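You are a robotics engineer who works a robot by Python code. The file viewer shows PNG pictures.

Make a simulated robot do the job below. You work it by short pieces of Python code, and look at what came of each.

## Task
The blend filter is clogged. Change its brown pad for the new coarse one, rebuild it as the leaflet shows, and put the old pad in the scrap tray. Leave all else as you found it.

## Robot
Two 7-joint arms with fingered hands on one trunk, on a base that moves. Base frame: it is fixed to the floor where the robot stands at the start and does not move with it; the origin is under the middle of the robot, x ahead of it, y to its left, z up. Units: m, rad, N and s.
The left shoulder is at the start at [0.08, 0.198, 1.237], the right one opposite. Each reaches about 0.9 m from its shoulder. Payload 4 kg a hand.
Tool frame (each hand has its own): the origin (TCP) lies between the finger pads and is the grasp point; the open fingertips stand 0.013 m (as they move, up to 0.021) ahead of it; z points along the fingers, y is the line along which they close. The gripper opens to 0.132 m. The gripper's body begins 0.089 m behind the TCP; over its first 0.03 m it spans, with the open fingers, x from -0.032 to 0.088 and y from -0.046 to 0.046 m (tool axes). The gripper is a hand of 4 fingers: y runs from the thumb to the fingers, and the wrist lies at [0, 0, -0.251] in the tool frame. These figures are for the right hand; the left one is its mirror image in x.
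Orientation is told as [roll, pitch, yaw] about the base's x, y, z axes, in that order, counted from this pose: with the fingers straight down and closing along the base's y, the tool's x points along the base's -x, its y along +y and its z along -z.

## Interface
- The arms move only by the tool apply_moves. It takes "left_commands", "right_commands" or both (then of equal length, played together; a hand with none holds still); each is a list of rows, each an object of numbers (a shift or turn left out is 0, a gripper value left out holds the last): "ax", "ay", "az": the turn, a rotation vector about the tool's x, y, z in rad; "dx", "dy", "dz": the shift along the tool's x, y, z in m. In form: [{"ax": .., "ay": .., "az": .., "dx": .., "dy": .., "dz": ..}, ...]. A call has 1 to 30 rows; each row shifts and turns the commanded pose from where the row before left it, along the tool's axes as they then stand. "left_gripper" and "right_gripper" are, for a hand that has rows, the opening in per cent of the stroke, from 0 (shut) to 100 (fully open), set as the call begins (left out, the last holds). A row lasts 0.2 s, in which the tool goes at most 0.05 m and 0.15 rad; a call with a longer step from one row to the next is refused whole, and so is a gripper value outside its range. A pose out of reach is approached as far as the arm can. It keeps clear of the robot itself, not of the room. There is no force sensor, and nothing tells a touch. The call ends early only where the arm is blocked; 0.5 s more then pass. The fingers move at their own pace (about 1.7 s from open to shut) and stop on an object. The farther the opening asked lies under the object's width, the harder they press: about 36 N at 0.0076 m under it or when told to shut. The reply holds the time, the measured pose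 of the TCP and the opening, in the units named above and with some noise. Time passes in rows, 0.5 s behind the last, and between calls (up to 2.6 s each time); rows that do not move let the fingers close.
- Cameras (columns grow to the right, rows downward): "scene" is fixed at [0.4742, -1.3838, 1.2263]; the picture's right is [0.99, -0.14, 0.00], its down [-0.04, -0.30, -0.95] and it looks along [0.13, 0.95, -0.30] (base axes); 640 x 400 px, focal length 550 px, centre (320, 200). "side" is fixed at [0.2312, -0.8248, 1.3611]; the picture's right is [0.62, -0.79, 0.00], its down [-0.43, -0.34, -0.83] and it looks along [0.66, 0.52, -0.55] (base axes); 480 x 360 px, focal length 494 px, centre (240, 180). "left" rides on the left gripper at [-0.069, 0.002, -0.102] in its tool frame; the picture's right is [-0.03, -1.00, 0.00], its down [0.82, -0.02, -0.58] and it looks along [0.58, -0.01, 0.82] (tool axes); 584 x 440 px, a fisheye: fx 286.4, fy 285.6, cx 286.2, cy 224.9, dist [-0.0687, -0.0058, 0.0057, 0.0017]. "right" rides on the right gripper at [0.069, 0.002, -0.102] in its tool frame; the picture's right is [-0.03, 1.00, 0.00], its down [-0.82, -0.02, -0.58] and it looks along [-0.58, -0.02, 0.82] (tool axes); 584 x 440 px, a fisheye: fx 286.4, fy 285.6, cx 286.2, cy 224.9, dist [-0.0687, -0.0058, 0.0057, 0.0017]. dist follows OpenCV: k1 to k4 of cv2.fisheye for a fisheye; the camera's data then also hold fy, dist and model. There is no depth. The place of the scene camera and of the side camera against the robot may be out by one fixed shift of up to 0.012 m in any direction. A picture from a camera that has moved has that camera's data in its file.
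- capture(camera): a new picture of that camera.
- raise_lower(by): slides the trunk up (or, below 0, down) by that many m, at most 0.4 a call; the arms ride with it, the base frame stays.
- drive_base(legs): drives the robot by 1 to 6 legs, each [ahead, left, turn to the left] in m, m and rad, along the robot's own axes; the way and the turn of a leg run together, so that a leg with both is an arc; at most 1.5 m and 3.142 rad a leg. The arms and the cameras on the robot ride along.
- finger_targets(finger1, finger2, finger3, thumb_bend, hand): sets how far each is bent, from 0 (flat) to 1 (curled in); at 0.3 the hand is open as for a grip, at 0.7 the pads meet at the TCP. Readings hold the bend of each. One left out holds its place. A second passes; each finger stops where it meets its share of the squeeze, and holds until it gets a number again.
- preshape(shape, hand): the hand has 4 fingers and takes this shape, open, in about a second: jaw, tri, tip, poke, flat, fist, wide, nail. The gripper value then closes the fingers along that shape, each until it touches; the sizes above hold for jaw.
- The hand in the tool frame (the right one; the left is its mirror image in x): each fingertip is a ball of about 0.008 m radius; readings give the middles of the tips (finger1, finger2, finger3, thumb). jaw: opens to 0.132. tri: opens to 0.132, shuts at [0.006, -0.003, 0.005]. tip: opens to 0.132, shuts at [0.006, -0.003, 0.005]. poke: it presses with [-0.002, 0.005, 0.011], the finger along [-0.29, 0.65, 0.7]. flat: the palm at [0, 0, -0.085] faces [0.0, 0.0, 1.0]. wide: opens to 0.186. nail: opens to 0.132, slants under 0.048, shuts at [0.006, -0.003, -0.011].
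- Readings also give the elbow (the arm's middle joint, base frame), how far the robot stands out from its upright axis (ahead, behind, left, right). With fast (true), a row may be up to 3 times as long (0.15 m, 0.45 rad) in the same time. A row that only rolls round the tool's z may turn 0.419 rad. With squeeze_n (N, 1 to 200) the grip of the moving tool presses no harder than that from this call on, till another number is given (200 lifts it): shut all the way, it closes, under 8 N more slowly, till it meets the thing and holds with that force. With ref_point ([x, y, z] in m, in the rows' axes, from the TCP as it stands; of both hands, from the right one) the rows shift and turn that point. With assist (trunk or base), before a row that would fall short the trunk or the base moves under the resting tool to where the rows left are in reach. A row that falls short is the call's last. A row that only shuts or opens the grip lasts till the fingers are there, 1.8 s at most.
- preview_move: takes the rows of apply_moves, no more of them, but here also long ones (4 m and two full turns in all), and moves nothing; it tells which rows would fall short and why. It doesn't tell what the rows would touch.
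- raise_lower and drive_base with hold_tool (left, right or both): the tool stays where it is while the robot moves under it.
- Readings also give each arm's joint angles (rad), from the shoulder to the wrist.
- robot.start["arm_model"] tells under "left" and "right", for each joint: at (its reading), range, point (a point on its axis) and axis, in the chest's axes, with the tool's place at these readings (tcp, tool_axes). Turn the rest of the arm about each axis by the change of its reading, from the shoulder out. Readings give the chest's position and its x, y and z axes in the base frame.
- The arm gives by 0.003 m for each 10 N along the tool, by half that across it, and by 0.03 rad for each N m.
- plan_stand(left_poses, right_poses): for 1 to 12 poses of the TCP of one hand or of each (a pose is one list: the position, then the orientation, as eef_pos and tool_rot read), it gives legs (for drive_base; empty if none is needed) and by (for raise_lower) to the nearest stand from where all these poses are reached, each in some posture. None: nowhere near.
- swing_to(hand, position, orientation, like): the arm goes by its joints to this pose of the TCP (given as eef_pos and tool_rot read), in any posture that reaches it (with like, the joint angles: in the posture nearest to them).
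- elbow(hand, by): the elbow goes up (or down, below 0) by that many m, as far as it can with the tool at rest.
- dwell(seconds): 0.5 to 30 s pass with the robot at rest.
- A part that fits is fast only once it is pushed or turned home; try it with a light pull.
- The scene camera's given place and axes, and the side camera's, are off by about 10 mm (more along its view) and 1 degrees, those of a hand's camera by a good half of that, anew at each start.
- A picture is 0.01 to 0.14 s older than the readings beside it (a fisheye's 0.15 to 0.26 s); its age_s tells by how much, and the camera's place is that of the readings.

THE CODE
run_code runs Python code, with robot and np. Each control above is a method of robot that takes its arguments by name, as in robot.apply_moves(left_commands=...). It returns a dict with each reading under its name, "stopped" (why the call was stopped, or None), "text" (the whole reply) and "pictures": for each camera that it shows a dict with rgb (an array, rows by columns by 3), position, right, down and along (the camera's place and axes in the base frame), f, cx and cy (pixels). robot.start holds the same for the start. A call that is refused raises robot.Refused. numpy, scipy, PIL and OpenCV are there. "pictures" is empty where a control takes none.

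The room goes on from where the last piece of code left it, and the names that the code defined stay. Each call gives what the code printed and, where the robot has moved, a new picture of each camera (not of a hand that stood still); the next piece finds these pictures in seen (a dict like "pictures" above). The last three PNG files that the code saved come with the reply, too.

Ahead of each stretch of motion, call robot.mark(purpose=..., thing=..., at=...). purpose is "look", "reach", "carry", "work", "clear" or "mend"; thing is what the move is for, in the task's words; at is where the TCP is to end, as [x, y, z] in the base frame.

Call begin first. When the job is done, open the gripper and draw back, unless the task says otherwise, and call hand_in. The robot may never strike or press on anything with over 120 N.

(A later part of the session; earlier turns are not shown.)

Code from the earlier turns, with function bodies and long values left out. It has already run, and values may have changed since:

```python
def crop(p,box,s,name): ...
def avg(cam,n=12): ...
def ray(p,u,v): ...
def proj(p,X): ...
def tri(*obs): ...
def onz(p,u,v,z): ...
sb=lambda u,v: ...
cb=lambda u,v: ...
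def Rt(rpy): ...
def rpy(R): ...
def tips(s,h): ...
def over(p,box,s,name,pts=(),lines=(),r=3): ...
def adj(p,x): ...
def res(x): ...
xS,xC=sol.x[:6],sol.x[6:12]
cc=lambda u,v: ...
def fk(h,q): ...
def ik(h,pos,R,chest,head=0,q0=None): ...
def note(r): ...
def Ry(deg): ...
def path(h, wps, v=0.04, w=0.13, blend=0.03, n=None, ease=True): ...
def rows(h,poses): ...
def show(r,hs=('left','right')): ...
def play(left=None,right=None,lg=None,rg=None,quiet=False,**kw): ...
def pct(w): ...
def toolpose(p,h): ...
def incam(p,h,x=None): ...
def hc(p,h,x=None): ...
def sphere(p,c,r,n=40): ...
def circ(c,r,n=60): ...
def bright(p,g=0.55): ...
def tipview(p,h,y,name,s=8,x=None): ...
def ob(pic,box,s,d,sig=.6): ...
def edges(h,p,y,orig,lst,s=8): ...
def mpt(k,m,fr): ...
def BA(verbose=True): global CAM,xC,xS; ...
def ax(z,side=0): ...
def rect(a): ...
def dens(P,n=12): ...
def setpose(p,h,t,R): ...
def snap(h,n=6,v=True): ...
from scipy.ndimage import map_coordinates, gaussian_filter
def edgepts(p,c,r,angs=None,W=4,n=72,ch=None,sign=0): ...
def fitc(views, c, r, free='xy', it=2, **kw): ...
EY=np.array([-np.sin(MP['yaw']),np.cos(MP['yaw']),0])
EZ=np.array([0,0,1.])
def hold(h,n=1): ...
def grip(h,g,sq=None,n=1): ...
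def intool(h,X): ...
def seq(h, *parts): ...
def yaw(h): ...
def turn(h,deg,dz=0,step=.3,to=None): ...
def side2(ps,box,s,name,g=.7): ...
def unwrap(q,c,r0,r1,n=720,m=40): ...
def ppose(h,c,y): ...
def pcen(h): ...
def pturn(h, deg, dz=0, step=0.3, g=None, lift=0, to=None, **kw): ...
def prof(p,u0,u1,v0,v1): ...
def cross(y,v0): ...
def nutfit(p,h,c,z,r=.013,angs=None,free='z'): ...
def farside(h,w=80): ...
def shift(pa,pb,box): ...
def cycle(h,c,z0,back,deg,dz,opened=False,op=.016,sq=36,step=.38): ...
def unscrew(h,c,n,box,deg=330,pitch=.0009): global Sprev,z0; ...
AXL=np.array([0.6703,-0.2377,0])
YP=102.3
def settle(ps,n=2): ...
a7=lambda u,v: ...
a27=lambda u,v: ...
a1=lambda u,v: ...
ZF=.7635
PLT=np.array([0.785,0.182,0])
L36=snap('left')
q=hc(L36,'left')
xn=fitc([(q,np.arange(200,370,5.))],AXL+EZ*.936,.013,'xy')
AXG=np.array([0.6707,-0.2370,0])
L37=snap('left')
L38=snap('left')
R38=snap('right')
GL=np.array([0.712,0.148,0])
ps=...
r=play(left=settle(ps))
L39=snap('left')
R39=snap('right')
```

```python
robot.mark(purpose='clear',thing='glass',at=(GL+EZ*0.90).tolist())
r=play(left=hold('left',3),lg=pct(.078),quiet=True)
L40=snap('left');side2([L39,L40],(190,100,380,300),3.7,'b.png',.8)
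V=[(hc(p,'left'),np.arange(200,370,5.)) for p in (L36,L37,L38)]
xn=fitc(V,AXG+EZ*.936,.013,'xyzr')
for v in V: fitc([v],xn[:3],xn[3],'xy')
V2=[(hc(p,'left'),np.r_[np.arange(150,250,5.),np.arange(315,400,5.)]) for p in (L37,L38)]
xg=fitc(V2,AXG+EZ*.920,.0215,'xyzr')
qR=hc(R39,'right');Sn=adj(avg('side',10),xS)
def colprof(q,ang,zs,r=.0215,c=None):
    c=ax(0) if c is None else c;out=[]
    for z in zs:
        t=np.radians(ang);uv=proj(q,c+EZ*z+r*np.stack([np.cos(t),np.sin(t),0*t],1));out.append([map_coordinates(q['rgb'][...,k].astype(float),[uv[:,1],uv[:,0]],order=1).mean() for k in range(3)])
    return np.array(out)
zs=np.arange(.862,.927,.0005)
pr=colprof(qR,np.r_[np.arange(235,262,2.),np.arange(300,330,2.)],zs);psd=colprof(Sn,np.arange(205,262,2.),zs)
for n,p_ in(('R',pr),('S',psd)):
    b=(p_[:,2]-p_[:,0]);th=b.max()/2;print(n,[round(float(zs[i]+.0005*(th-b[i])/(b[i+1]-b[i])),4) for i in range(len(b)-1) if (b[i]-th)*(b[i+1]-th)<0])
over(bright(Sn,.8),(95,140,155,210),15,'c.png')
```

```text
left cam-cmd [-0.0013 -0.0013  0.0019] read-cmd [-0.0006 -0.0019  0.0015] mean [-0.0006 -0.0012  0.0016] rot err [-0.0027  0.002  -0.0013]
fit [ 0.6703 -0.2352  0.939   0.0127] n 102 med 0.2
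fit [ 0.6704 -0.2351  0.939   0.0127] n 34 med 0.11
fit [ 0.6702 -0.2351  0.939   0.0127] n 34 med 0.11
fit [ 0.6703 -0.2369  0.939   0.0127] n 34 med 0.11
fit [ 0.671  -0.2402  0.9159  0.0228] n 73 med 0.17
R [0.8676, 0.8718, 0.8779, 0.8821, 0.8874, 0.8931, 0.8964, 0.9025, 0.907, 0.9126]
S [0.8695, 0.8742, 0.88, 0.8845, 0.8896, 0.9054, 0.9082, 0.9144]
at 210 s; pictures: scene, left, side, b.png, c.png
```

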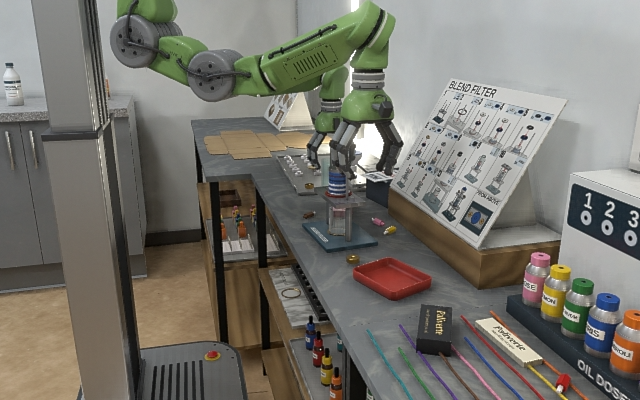

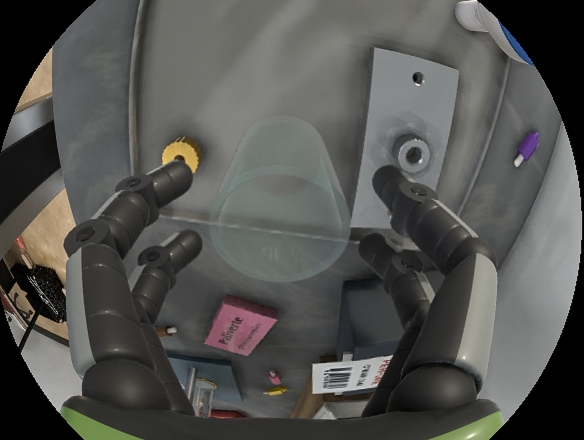

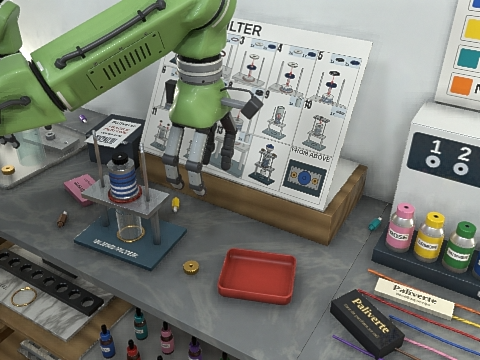

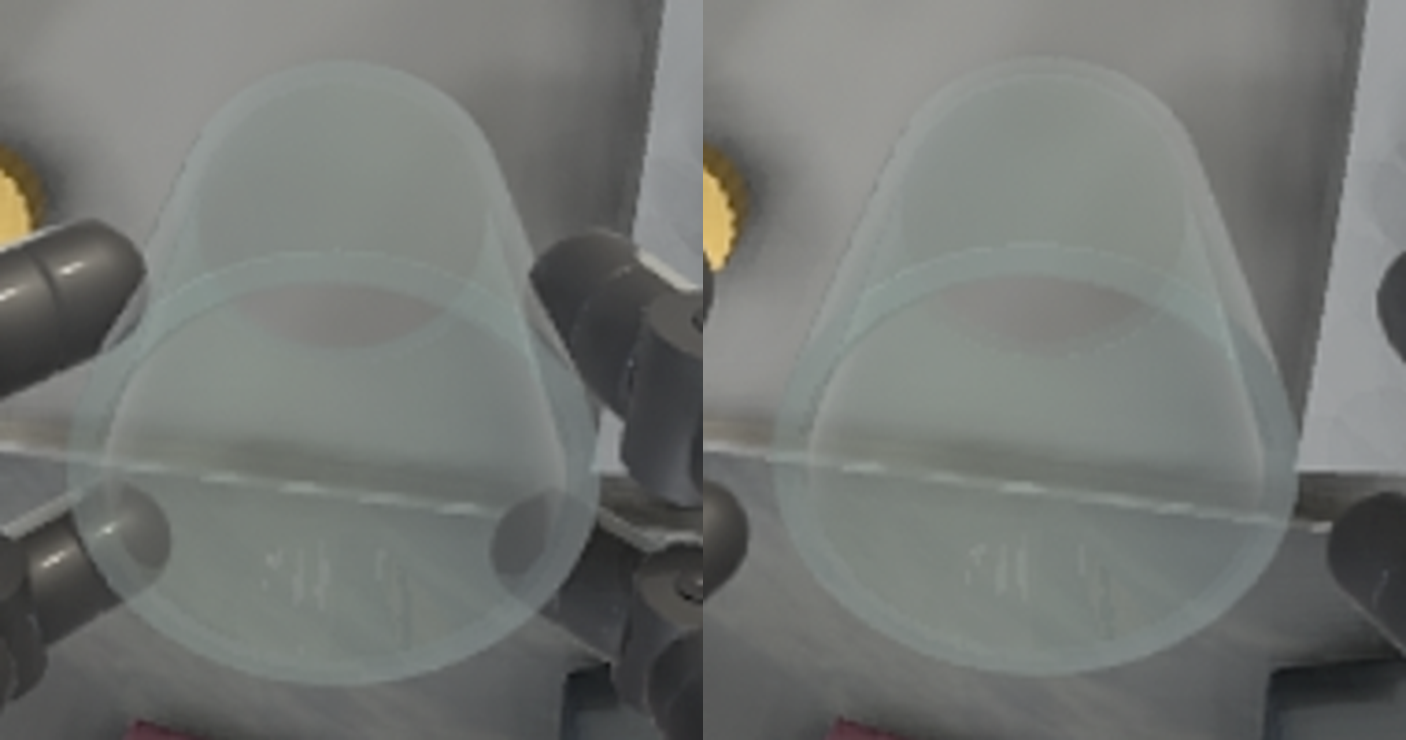

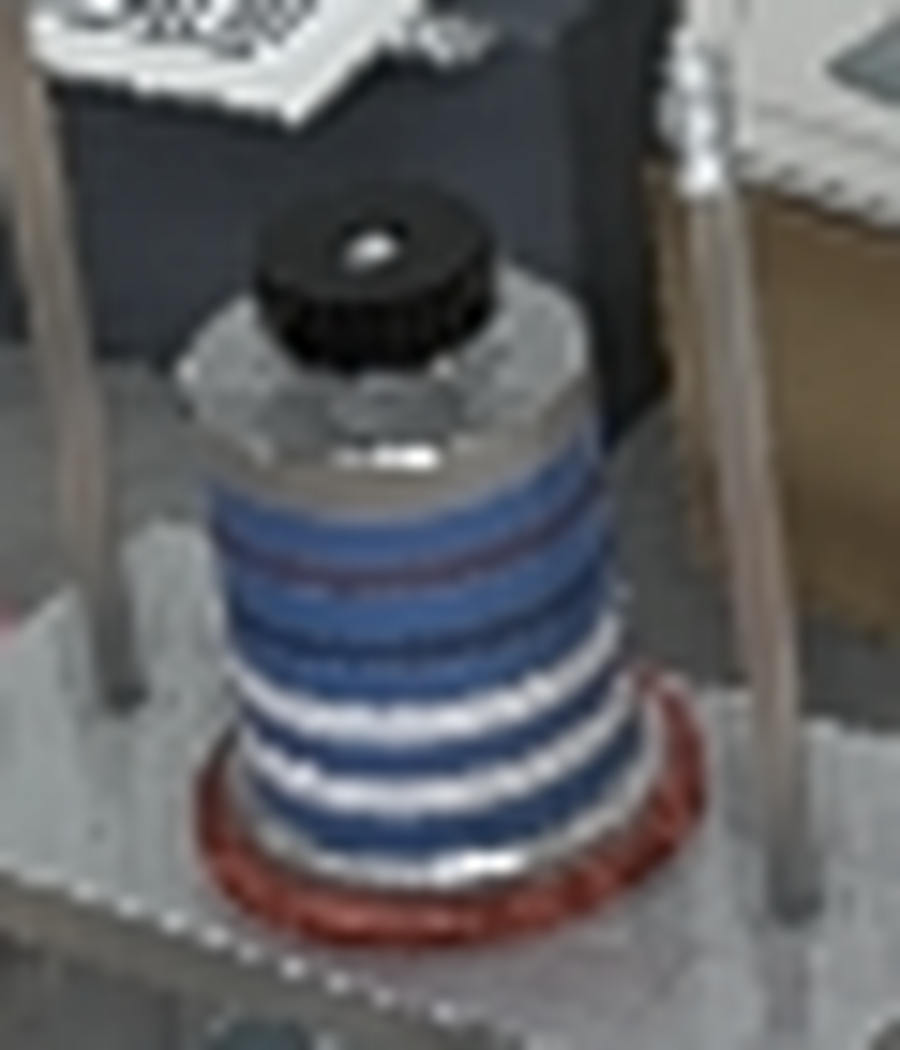

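```python
AXN=np.array([0.6706,-0.2371,0])
robot.mark(purpose='reach',thing='black nut',at=ppose('left',AXN+EZ*.9365,YP-35)[0].tolist())
ps=path('left',[(GL+EZ*0.90,None),([0.68,-0.10,1.005],Ry(YP-25)),ppose('left',AXN+EZ*1.005,YP-35),ppose('left',AXN+EZ*.965,YP-35)],v=.042,blend=[.04,.05,.02])
r=play(left=settle(ps))
L41=snap('left');q=hc(L41,'left');an=np.arange(YP-35+80,YP-35+280,5.)
xn=fitc([(q,an)],AXN+EZ*.9355,.013,'xyz');fitc([(q,an)],AXN+EZ*.9355,.013,'xy')
for p in(L36,L37): fitc([(hc(p,'left'),np.arange(182,382,5.))],AXN+EZ*.9355,.013,'xyz')
over(bright(q,.7),(170,90,400,300),5,'a.png',lines=[circ(xn[:3],.013)])
```

```text
t 213.6 stopped None chest [0.2104, -0.0384, 1.3551]
  left [0.678, -0.223, 0.9677] [-0.001, 0.0, 1.17] w 0.0767 cmd [ 0.6775 -0.2205  0.965 ] q [-0.86, 0.546, 0.654, 0.6, 2.325, 2.26, -0.454]
left cam-cmd [-0.0005 -0.0012  0.0023] read-cmd [ 0.0005 -0.0025  0.0027] mean [-0.0006 -0.0013  0.0016] rot err [ 0.0003  0.0006 -0.0036]
fit [ 0.6694 -0.2378  0.9339  0.013 ] n 40 med 0.11
fit [ 0.6699 -0.2367  0.9355  0.013 ] n 40 med 0.1
fit [ 0.6707 -0.2365  0.9355  0.013 ] n 40 med 0.11
fit [ 0.6706 -0.2371  0.9361  0.013 ] n 40 med 0.13
at 214 s; pictures: scene, left, side, a.png
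```

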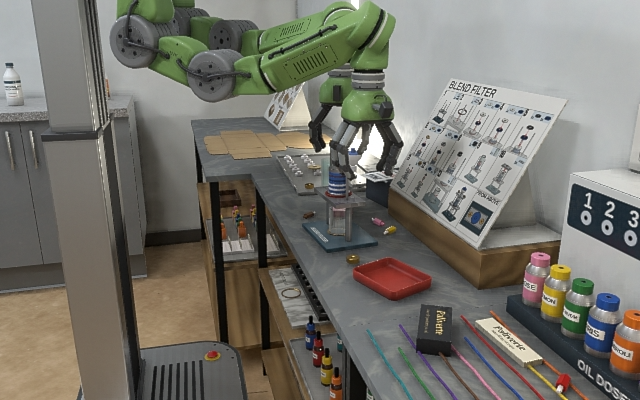

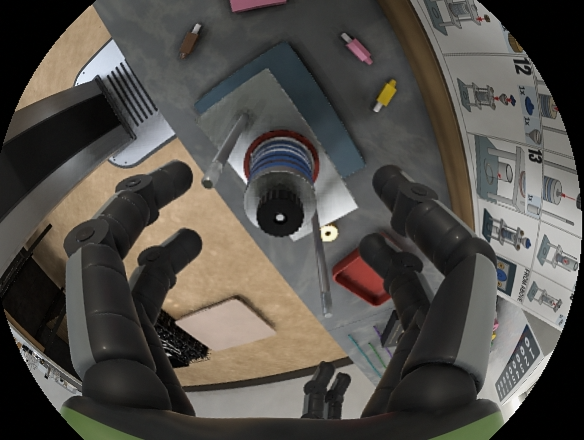

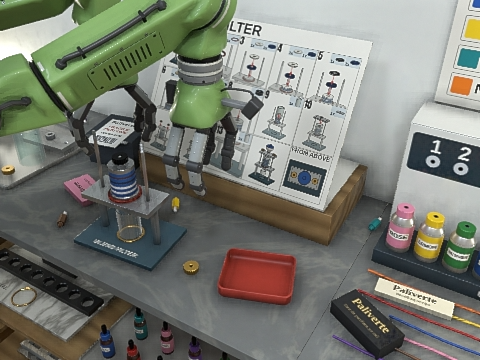

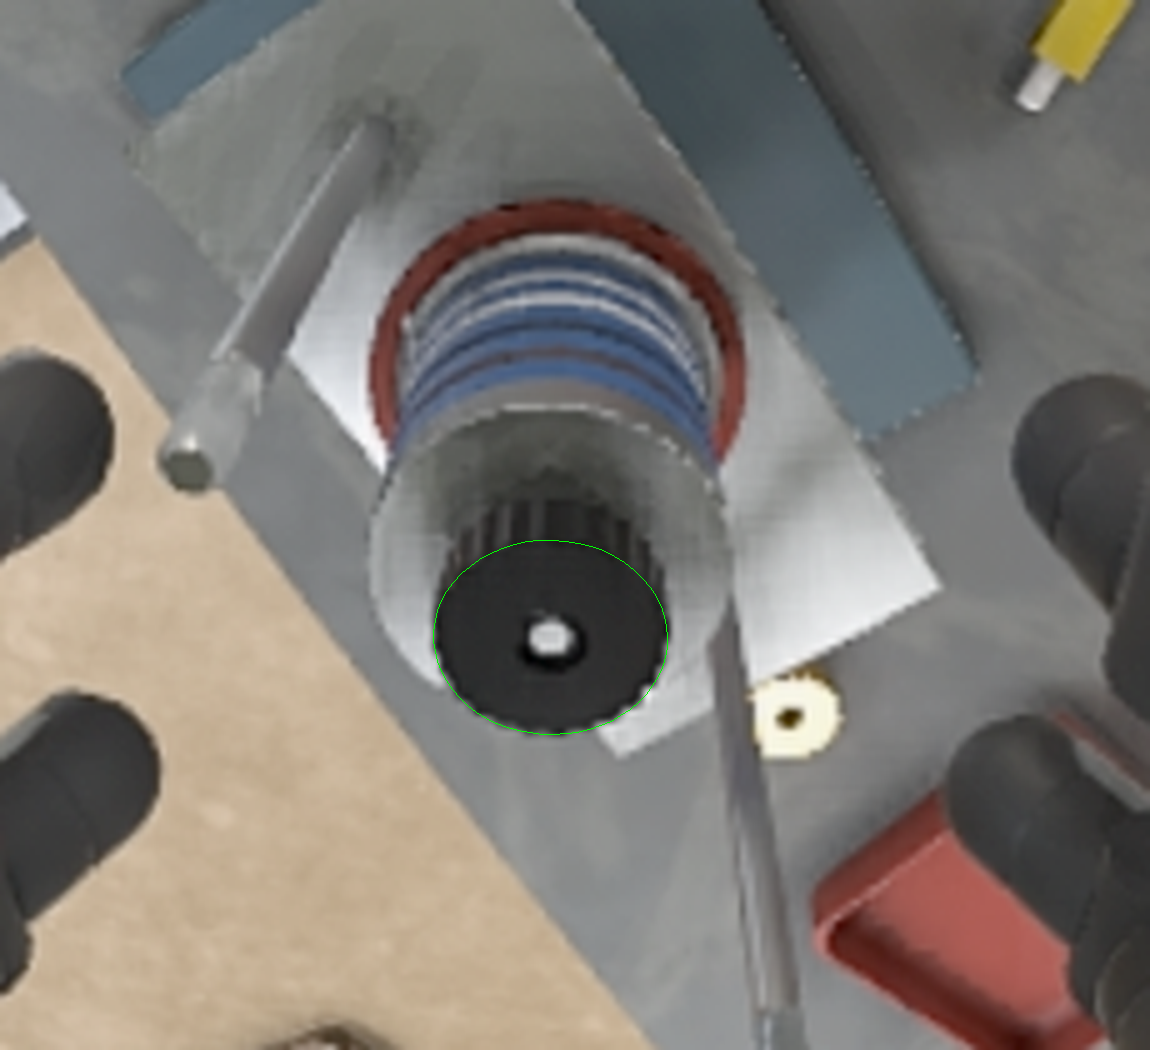

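```python
AXN=np.array([0.6702,-0.2370,0])
r=play(left=path('left',[ppose('left',AXN+EZ*.937,YP-35)],v=.01),squeeze_n=36,quiet=True)
r=note(robot.finger_targets(finger2=0.75,finger3=0.75,hand='left'));print(r['left_fingertips'],r['left_bend'])
r=note(robot.dwell(seconds=0.5));print(r['left_fingertips'],r['left_bend'])
L42=snap('left')
over(bright(L42,.55),(170,130,400,310),5,'a.png')
over(bright(snap('right'),.6),(200,290,340,420),7,'b.png')
```

```text
[[-0.018, 0.0468, 0.0051], [0.0184, 0.0178, 0.0051], [0.0179, -0.0187, 0.0052], [-0.0194, -0.0464, 0.0052]] [0.47, 0.64, 0.64, 0.47]
[[-0.018, 0.0468, 0.0051], [0.0184, 0.0178, 0.0051], [0.0179, -0.0187, 0.0052], [-0.0194, -0.0464, 0.0052]] [0.47, 0.64, 0.64, 0.47]
left cam-cmd [-0.0016 -0.0002  0.002 ] read-cmd [-0.0005 -0.0007  0.0018] mean [-0.0007 -0.0012  0.0017] rot err [-0.0003  0.0004 -0.0061]
right cam-cmd [-0.0011 -0.0001  0.0014] read-cmd [-0.0022  0.0001  0.0015] mean [-0.0012 -0.0002  0.001 ] rot err [0.0068 0.0033 0.0021]
at 217 s; pictures: scene, left, side, a.png, b.png
```

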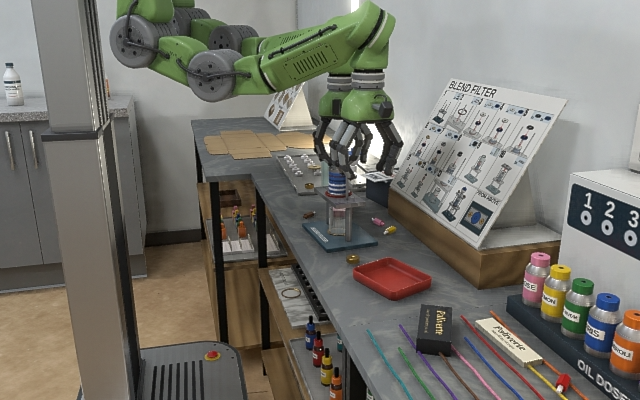

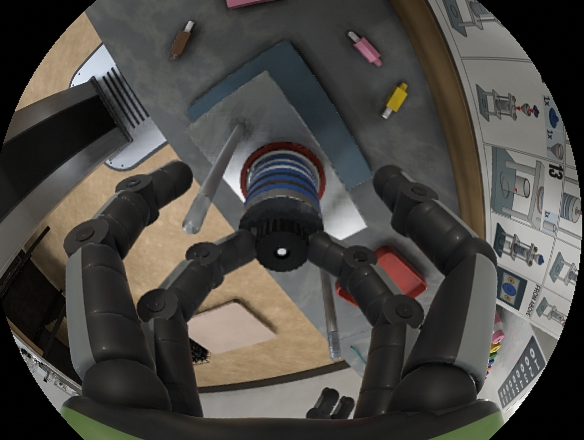

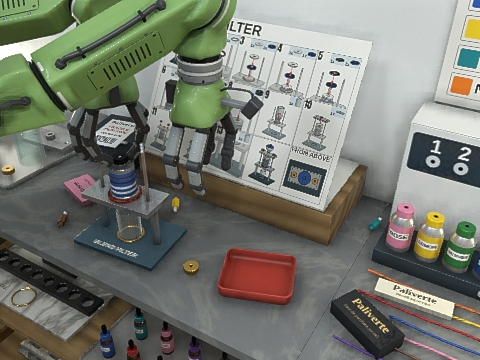

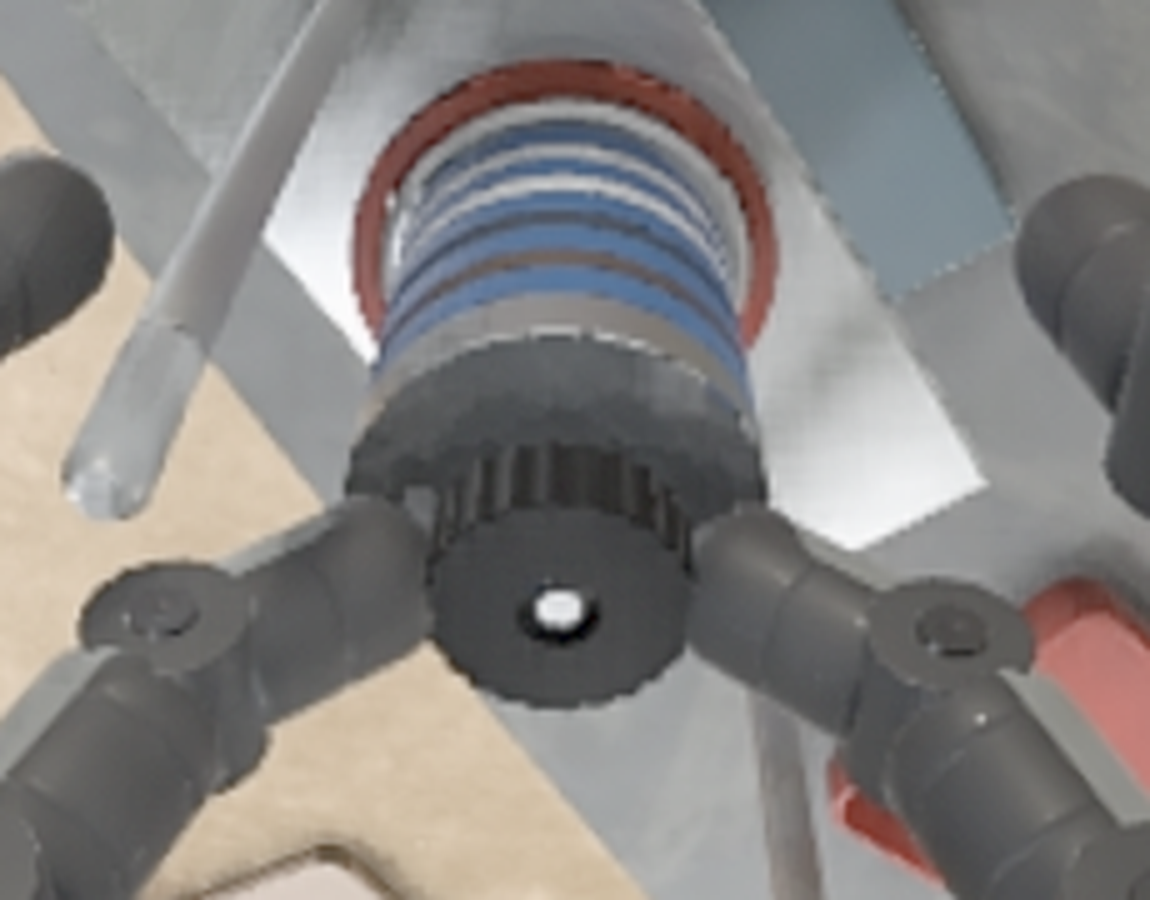

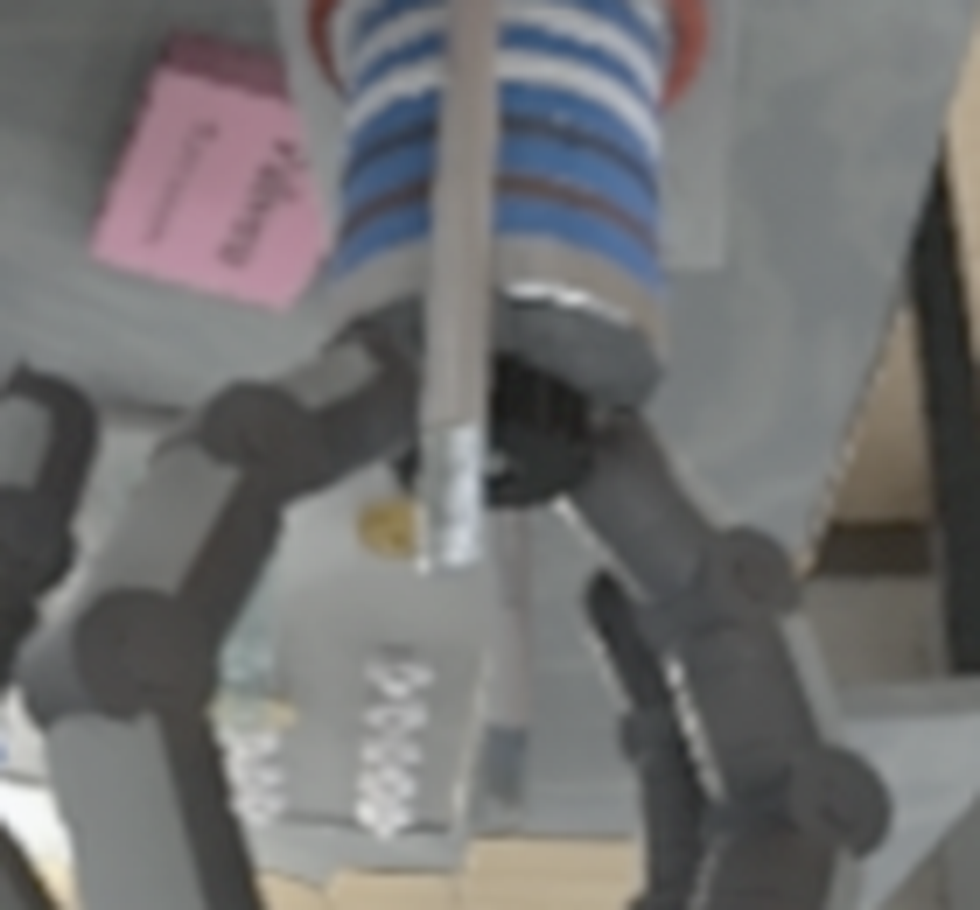

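```python
robot.mark(purpose='work',thing='black nut',at=ppose('left',AXN+EZ*.937,YP+32.5)[0].tolist())
r=pturn('left',67.5,0.0002,step=.14);print(r['left_fingertips'])
L43=snap('left')
side2([L42,L43],(245,210,320,285),9,'a.png',.45)
```

```text
t 219.2 stopped None chest [0.2115, -0.041, 1.3553]
  left [0.6591, -0.2287, 0.9381] [-0.002, 0.002, 2.347] w 0.0785 cmd [ 0.6575 -0.2242  0.9372] q [-0.892, 0.529, 0.476, 0.815, 2.306, 2.286, 0.738]
[[-0.018, 0.0468, 0.0051], [0.0178, 0.0169, 0.0053], [0.0179, -0.0187, 0.0052], [-0.0194, -0.0464, 0.0052]]
left cam-cmd [ 0.0005 -0.0015  0.0014] read-cmd [ 0.0016 -0.0045  0.0009] mean [-0.0006 -0.0015  0.0017] rot err [-0.0002 -0.0044 -0.0049]
at 219 s; pictures: scene, left, side, a.png
```

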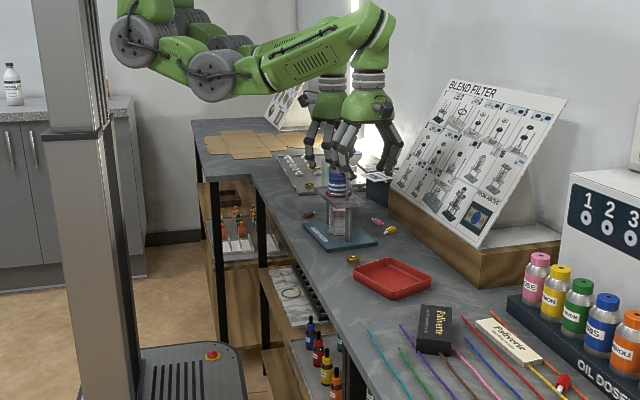

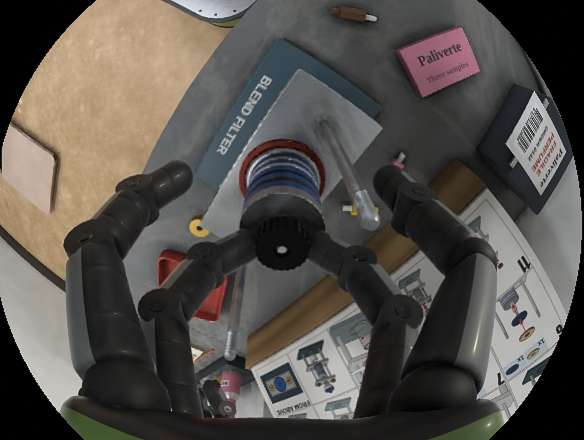

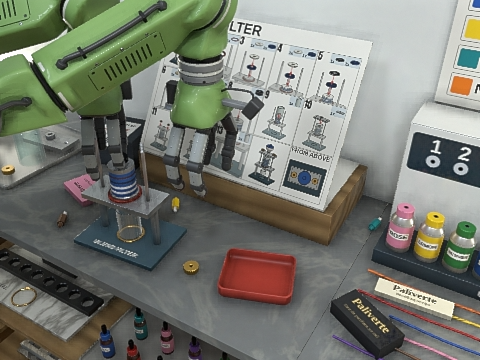

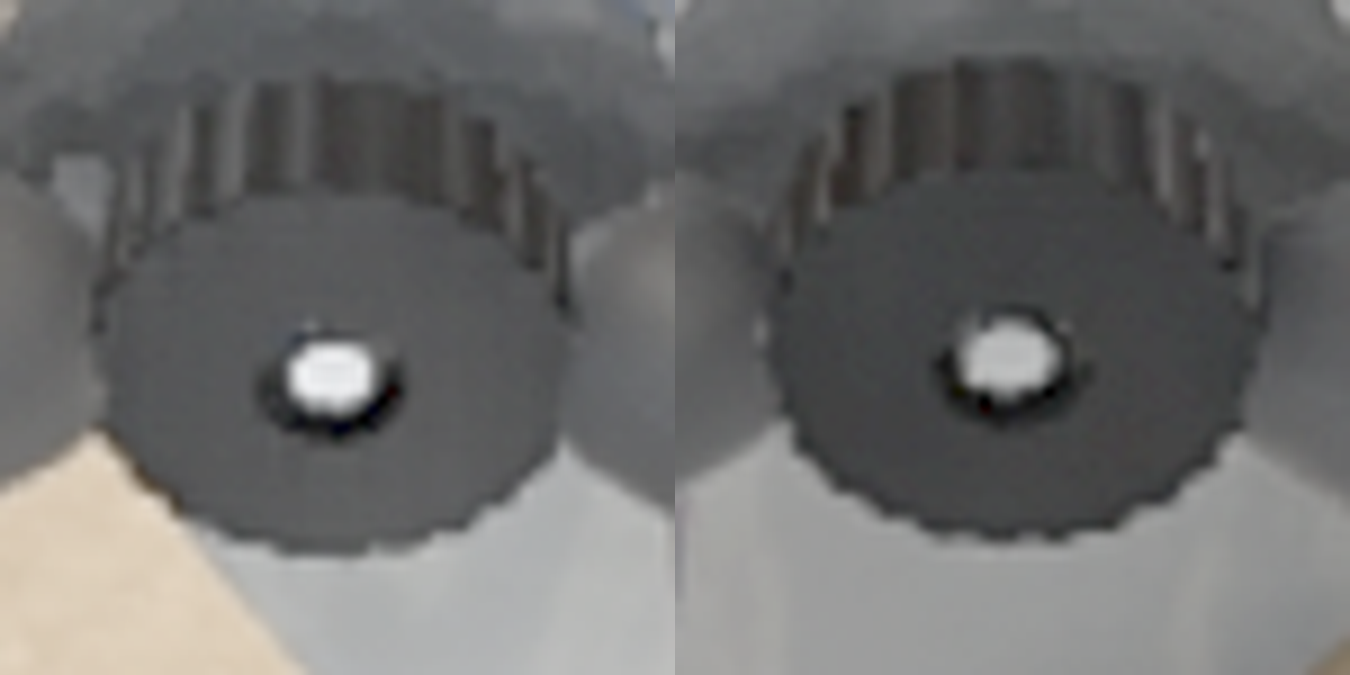

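```python
r=note(robot.dwell(seconds=0.5));L43=snap('left')
def knurl(p,h,c,z,sgn=1,r=.013,w=65,ch=(1,1,1)):
    q=hc(p,h);y=np.degrees(rpy(toolpose(p,h)[1])[2])+(180 if h=='left' else 0)
    x=fitc([(q,np.arange(y-w-5,y+w+6,3.))],c+EZ*z,r,'xy',W=3)
    an=np.arange(y-w,y+w,.5);t=np.radians(an);im=q['rgb'].astype(float)@np.array(ch,float);rr=np.linspace(r-.0009,r+.0009,13)
    X=x[:3]+np.stack([np.outer(rr,np.cos(t)),np.outer(rr,np.sin(t)),np.zeros((13,len(t)))],-1);uv=proj(q,X.reshape(-1,3))
    U=map_coordinates(im,[uv[:,1],uv[:,0]],order=1).reshape(13,-1);U=(U-U[-1])/(U[0]-U[-1]+1e-6);s=np.clip(U,0,1).mean(0);s-=gaussian_filter(s,15)
    out={n:np.sum(s*np.exp(1j*n*t))/len(t) for n in(20,24,28)}
    print('   ',{n:(round(abs(v),3),round(np.degrees(np.angle(v))/n%(360/n),1)) for n,v in out.items()},'hand yaw',round(y-180,1));return out
for p in(L36,L37,L41,L42,L43): knurl(p,'left',AXN,.935)
side2([L42,L43],(245,210,320,285),9,'a.png',.45)
```

```text
left cam-cmd [ 0.0004 -0.0015  0.0016] read-cmd [ 0.0015 -0.0044  0.0011] mean [-0.0005 -0.0016  0.0017] rot err [ 0.0001 -0.0042 -0.0037]
fit [ 0.6708 -0.2368  0.935   0.013 ] n 47 med 0.13
    {20: (np.float64(0.02), np.float64(3.4)), 24: (np.float64(0.028), np.float64(12.3)), 28: (np.float64(0.006), np.float64(2.7))} hand yaw 102.3
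fit [ 0.6708 -0.2379  0.935   0.013 ] n 47 med 0.13
    {20: (np.float64(0.018), np.float64(4.7)), 24: (np.float64(0.047), np.float64(12.5)), 28: (np.float64(0.019), np.float64(6.3))} hand yaw 102.3
fit [ 0.6697 -0.237   0.935   0.013 ] n 47 med 0.13
    {20: (np.float64(0.009), np.float64(10.4)), 24: (np.float64(0.037), np.float64(12.8)), 28: (np.float64(0.01), np.float64(2.1))} hand yaw 67.1
fit [ 0.6702 -0.2382  0.935   0.013 ] n 47 med 0.1
    {20: (np.float64(0.011), np.float64(12.1)), 24: (np.float64(0.028), np.float64(12.6)), 28: (np.float64(0.01), np.float64(1.5))} hand yaw 66.9
fit [ 0.6708 -0.2367  0.935   0.013 ] n 47 med 0.17
    {20: (np.float64(0.014), np.float64(15.1)), 24: (np.float64(0.041), np.float64(12.0)), 28: (np.float64(0.008), np.float64(10.2))} hand yaw 134.6
at 220 s; pictures: scene, side, a.png
```

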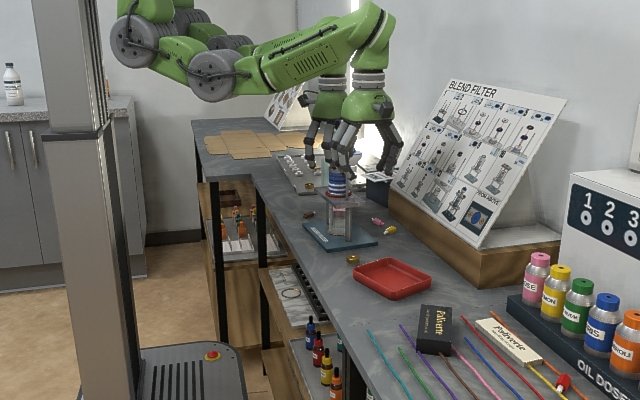

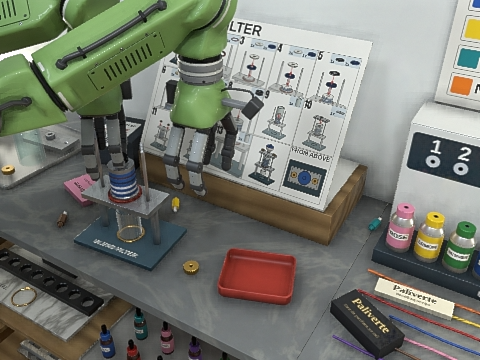

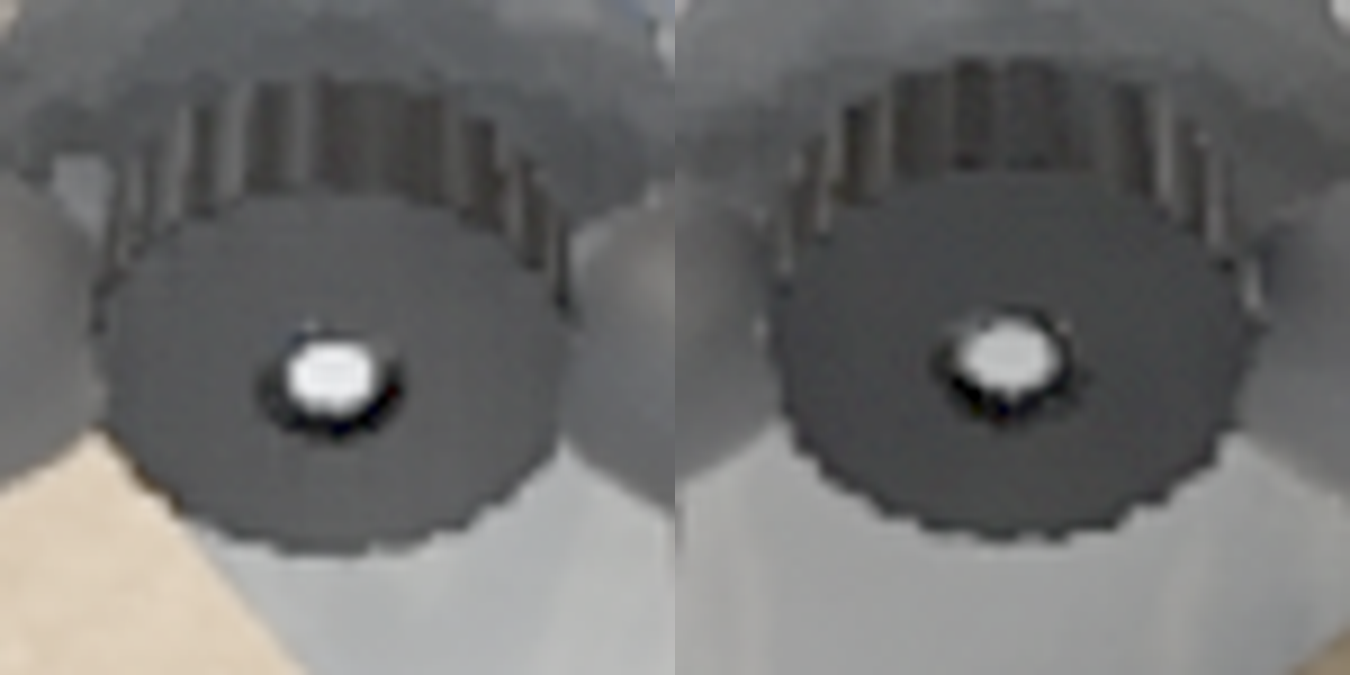

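```python
robot.mark(purpose='mend',thing='black nut',at=ppose('left',AXN+EZ*.9365,YP)[0].tolist())
r=note(robot.finger_targets(finger2=0.59,finger3=0.59,hand='left'))
AXN=np.array([0.6705,-0.2372,0])
r=pturn('left',-32.5,to=AXN+EZ*.9362-EY*.0007,step=.148)
r=play(left=hold('left',1),lg=0,squeeze_n=36);print(r['left_fingertips'])
r=note(robot.dwell(seconds=0.5));print(r['left_fingertips'])
L44=snap('left')
r=note(robot.finger_targets(finger1=0.3,thumb_bend=0.3,hand='left'));print(r['left_fingertips'])
L45=snap('left')
side2([L44,L45],(190,120,380,300),3.8,'a.png',.55)
```

```text
t 222.3 stopped None chest [0.2104, -0.0391, 1.355]
  left [0.6664, -0.2224, 0.9374] [-0.001, 0.0, 1.778] w 0.0785 cmd [ 0.6668 -0.2203  0.9362] q [-0.874, 0.527, 0.527, 0.738, 2.339, 2.241, 0.182]
t 226.1 stopped None chest [0.212, -0.0412, 1.3552]
  left [0.6655, -0.2234, 0.9366] [-0.001, -0.003, 1.781] w 0.0052 cmd [ 0.6668 -0.2203  0.9362] q [-0.876, 0.522, 0.527, 0.742, 2.337, 2.241, 0.185]
[[-0.0177, 0.0063, 0.0042], [0.0179, 0.016, 0.0029], [0.0183, -0.0177, 0.0032], [-0.0182, -0.0022, 0.0044]]
[[-0.0177, 0.0063, 0.0042], [0.0179, 0.016, 0.0029], [0.0183, -0.0177, 0.0032], [-0.0182, -0.0022, 0.0044]]
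left cam-cmd [-0.0008 -0.002   0.0008] read-cmd [-0.0013 -0.003   0.0005] mean [-0.0004 -0.0018  0.0015] rot err [ 0.0021 -0.0012 -0.0037]
[[-0.017, 0.063, 0.0088], [0.0178, 0.0162, 0.004], [0.0174, -0.0192, 0.0042], [-0.0178, -0.0699, 0.0059]]
left cam-cmd [-0.001  -0.0018  0.0013] read-cmd [-0.0011 -0.0026  0.0008] mean [-0.0003 -0.0018  0.0014] rot err [ 0.0006 -0.0015 -0.0037]
at 228 s; pictures: scene, left, side, a.png
```

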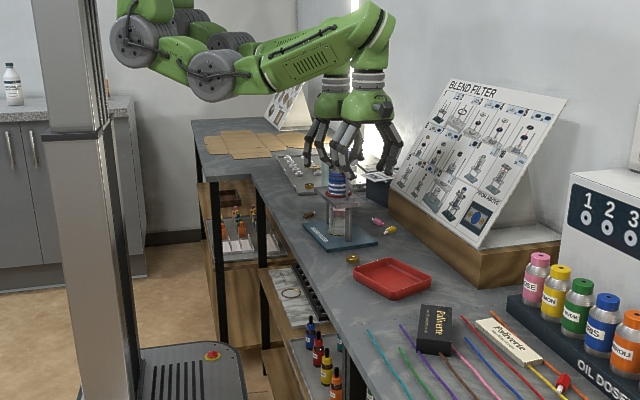

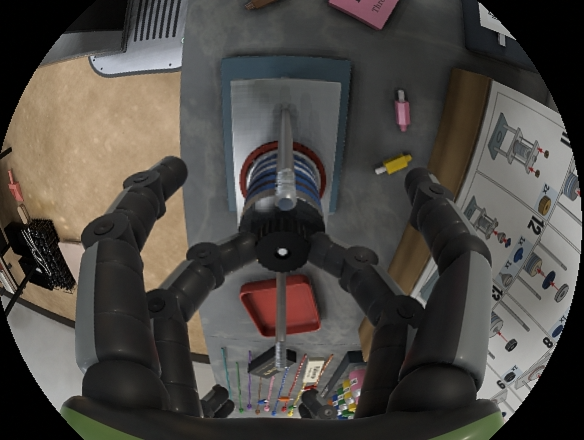

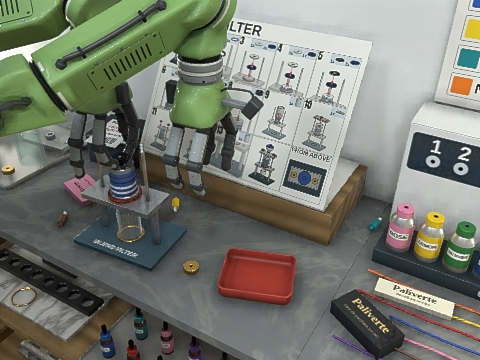

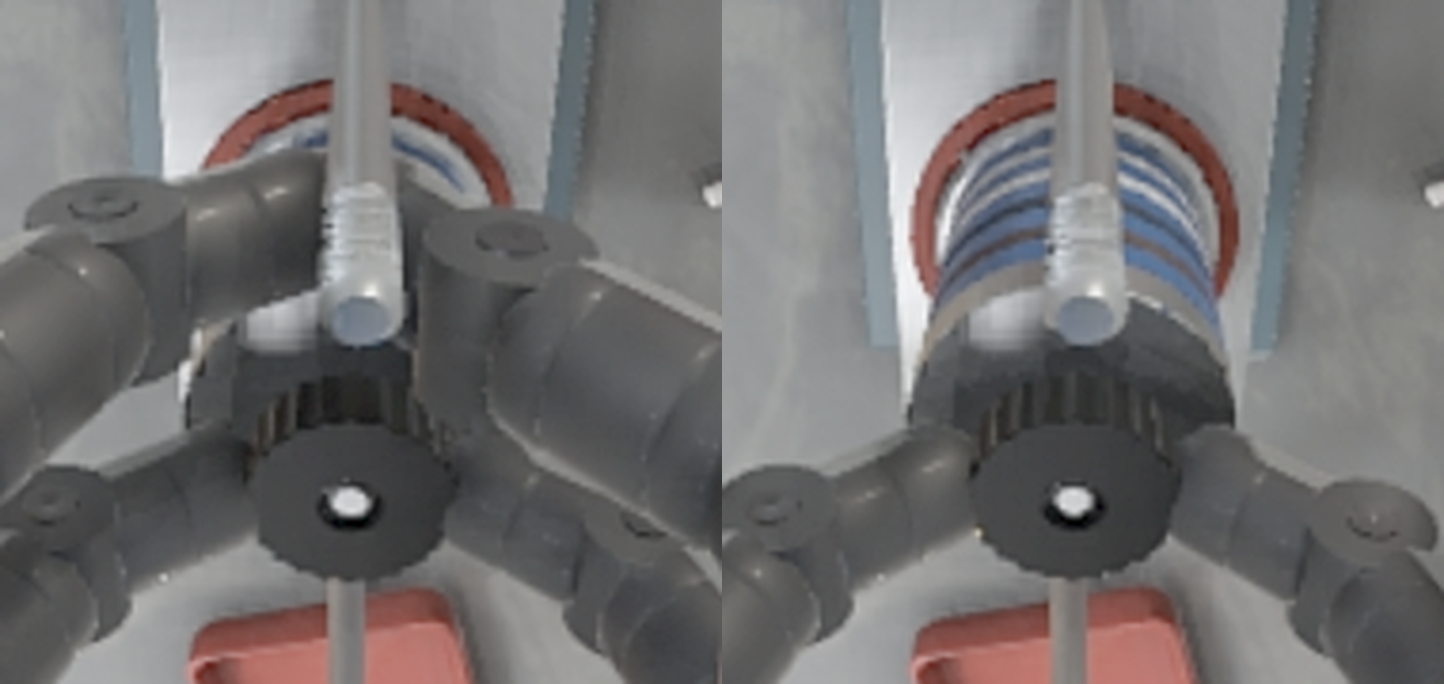

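```python
r=note(robot.dwell(seconds=0.5));print(r['left_fingertips'],r['left_bend'])
L46=snap('left')
side2([L42,L44,L46],(235,215,330,285),5,'a.png',.5)
```

```text
[[-0.0185, 0.0673, 0.007], [0.0178, 0.0162, 0.004], [0.0174, -0.0192, 0.0042], [-0.0176, -0.0712, 0.0059]] [0.34, 0.65, 0.64, 0.34]
left cam-cmd [-0.001  -0.0018  0.0013] read-cmd [-0.0011 -0.0026  0.0008] mean [-0.0004 -0.0021  0.0014] rot err [ 0.0006 -0.0015 -0.0037]
at 228 s; pictures: scene, left, side, a.png
```

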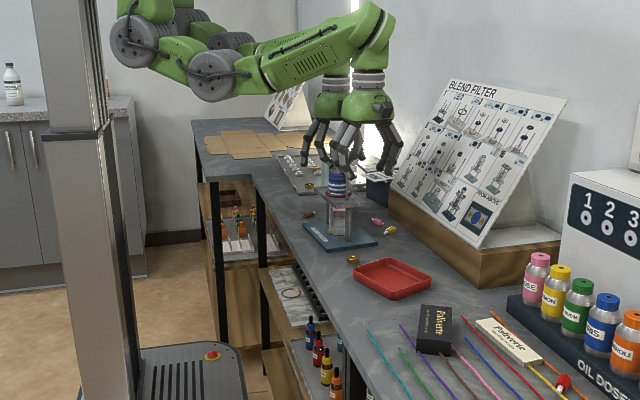

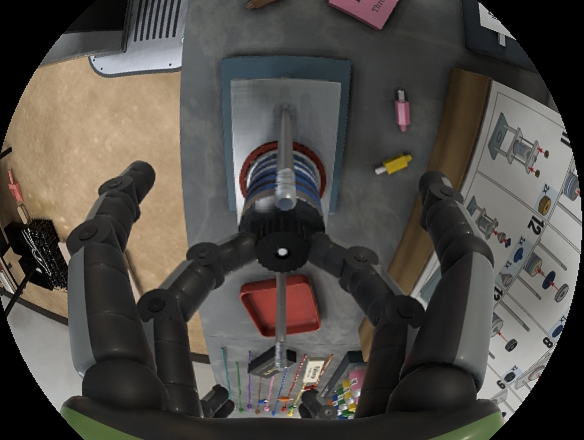

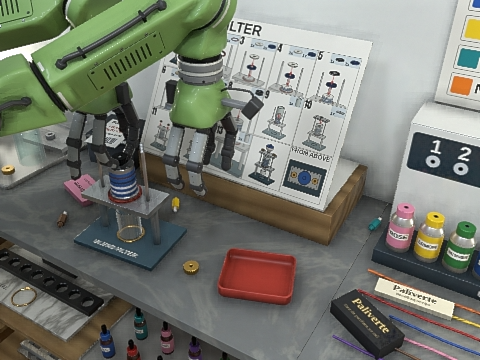

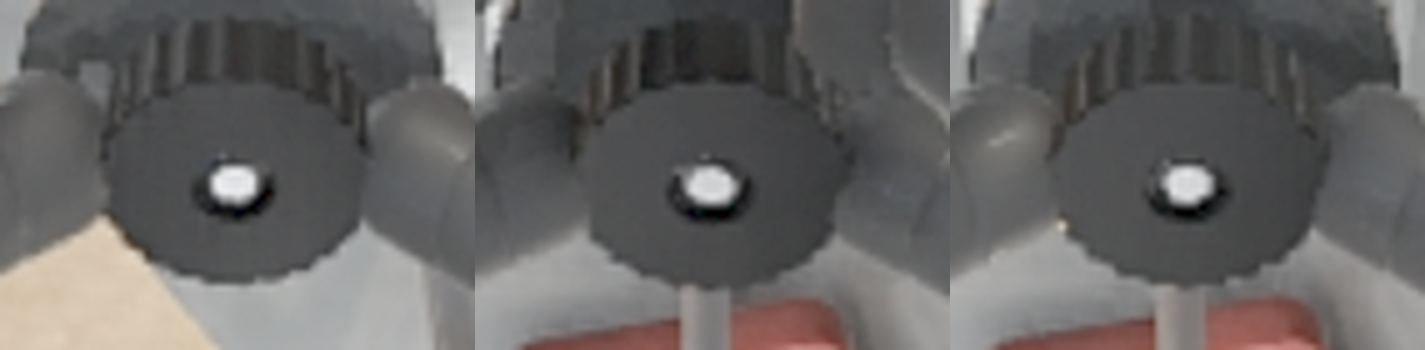

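```python
robot.mark(purpose='work',thing='black nut',at=ppose('left',AXN+EZ*.9365,YP+60)[0].tolist())
r=pturn('left',22.5,0,step=.11);r=note(robot.dwell(seconds=0.5));print(r['left_fingertips'])
L47=snap('left');knurl(L46,'left',AXN,.935);knurl(L47,'left',AXN,.935)
side2([L46,L47],(245,210,320,285),9,'a.png',.45)
```

```text
t 229.7 stopped None chest [0.2107, -0.0385, 1.3553]
  left [0.6594, -0.2252, 0.9373] [-0.002, -0.007, 2.167] w 0.1225 cmd [ 0.6604 -0.2231  0.9362] q [-0.887, 0.532, 0.483, 0.791, 2.313, 2.278, 0.559]
[[-0.0185, 0.0673, 0.007], [0.0178, 0.0162, 0.004], [0.0174, -0.0192, 0.0042], [-0.0176, -0.0712, 0.0059]]
left cam-cmd [-0.0017  0.0004  0.0014] read-cmd [-0.001  -0.0021  0.0011] mean [-0.0005 -0.002   0.0014] rot err [ 0.0056  0.003  -0.0111]
fit [ 0.6715 -0.2383  0.935   0.013 ] n 47 med 0.15
    {20: (np.float64(0.019), np.float64(4.7)), 24: (np.float64(0.05), np.float64(12.6)), 28: (np.float64(0.012), np.float64(4.4))} hand yaw 102.1
fit [ 0.6723 -0.2391  0.935   0.013 ] n 47 med 0.14
    {20: (np.float64(0.014), np.float64(3.1)), 24: (np.float64(0.04), np.float64(14.9)), 28: (np.float64(0.015), np.float64(11.8))} hand yaw 124.2
at 230 s; pictures: scene, left, side, a.png
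```

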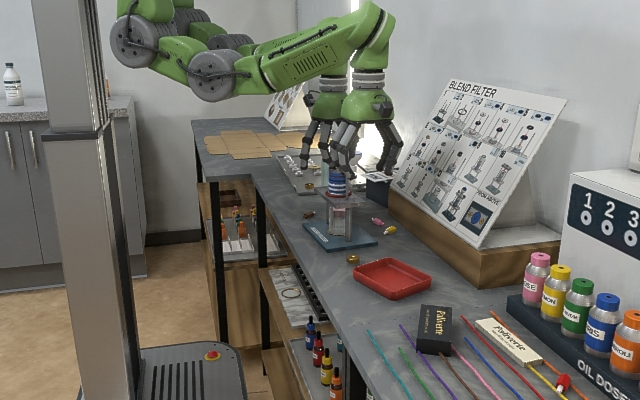

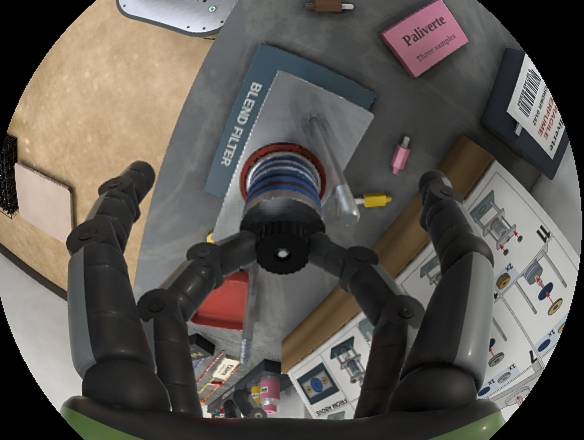

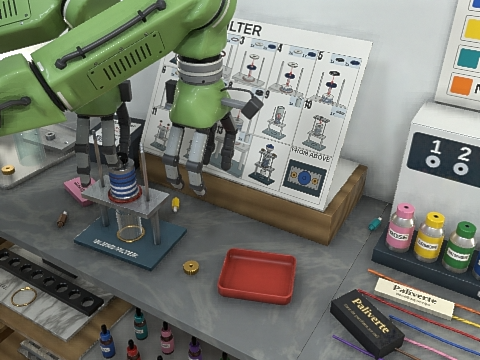

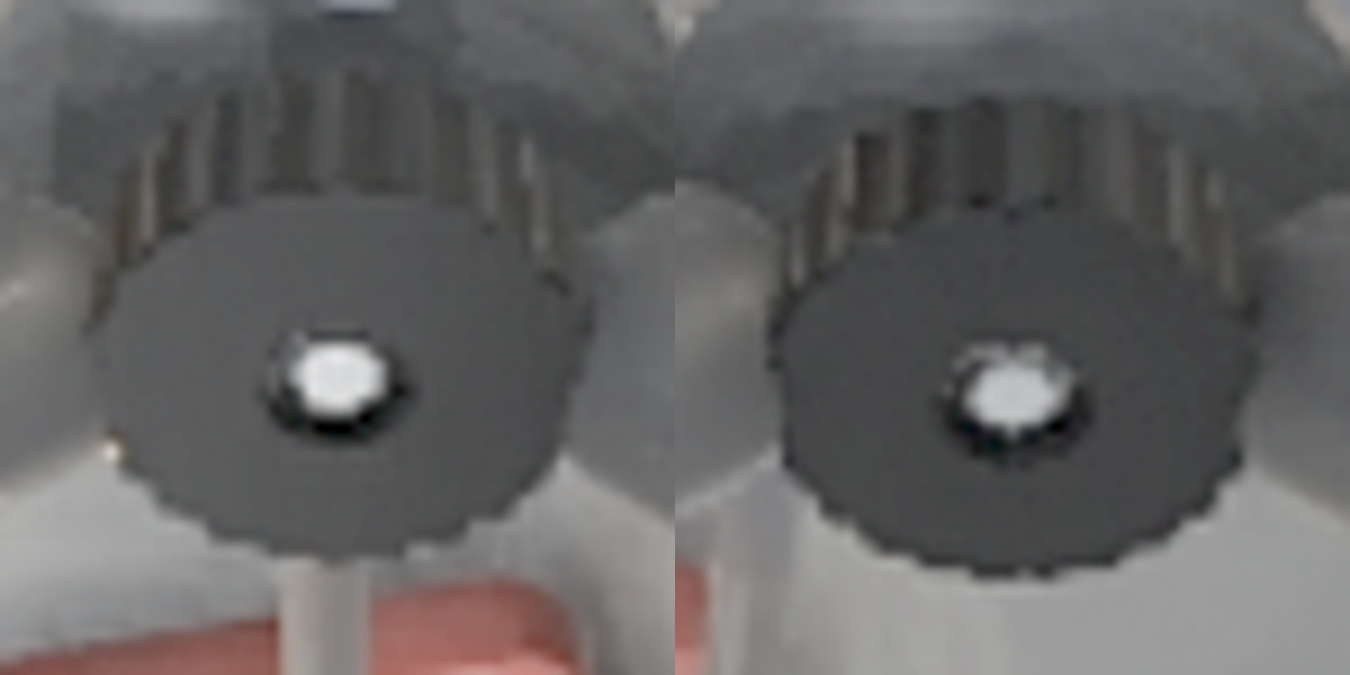

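```python
r=pturn('left',37.5,0,step=.11);r=note(robot.dwell(seconds=0.5));print(r['left_fingertips'])
L48=snap('left');knurl(L48,'left',AXN,.935)
side2([L47,L48],(245,210,320,285),9,'a.png',.45)
```

```text
t 232.0 stopped None chest [0.2112, -0.0389, 1.3553]
  left [0.6532, -0.2336, 0.9374] [-0.002, -0.005, 2.828] w 0.1225 cmd [ 0.6535 -0.2324  0.9362] q [-0.908, 0.572, 0.389, 0.864, 2.293, 2.307, 1.22]
[[-0.0185, 0.0673, 0.007], [0.0178, 0.0162, 0.004], [0.0174, -0.0192, 0.0042], [-0.0176, -0.0712, 0.0059]]
left cam-cmd [-0.0003 -0.0014  0.0006] read-cmd [-0.0003 -0.0012  0.0012] mean [-0.0005 -0.0019  0.0012] rot err [ 0.0033  0.0029 -0.0061]
fit [ 0.6729 -0.238   0.935   0.013 ] n 47 med 0.12
    {20: (np.float64(0.017), np.float64(10.1)), 24: (np.float64(0.041), np.float64(13.3)), 28: (np.float64(0.009), np.float64(1.0))} hand yaw 162.0
at 233 s; pictures: scene, left, side, a.png
```

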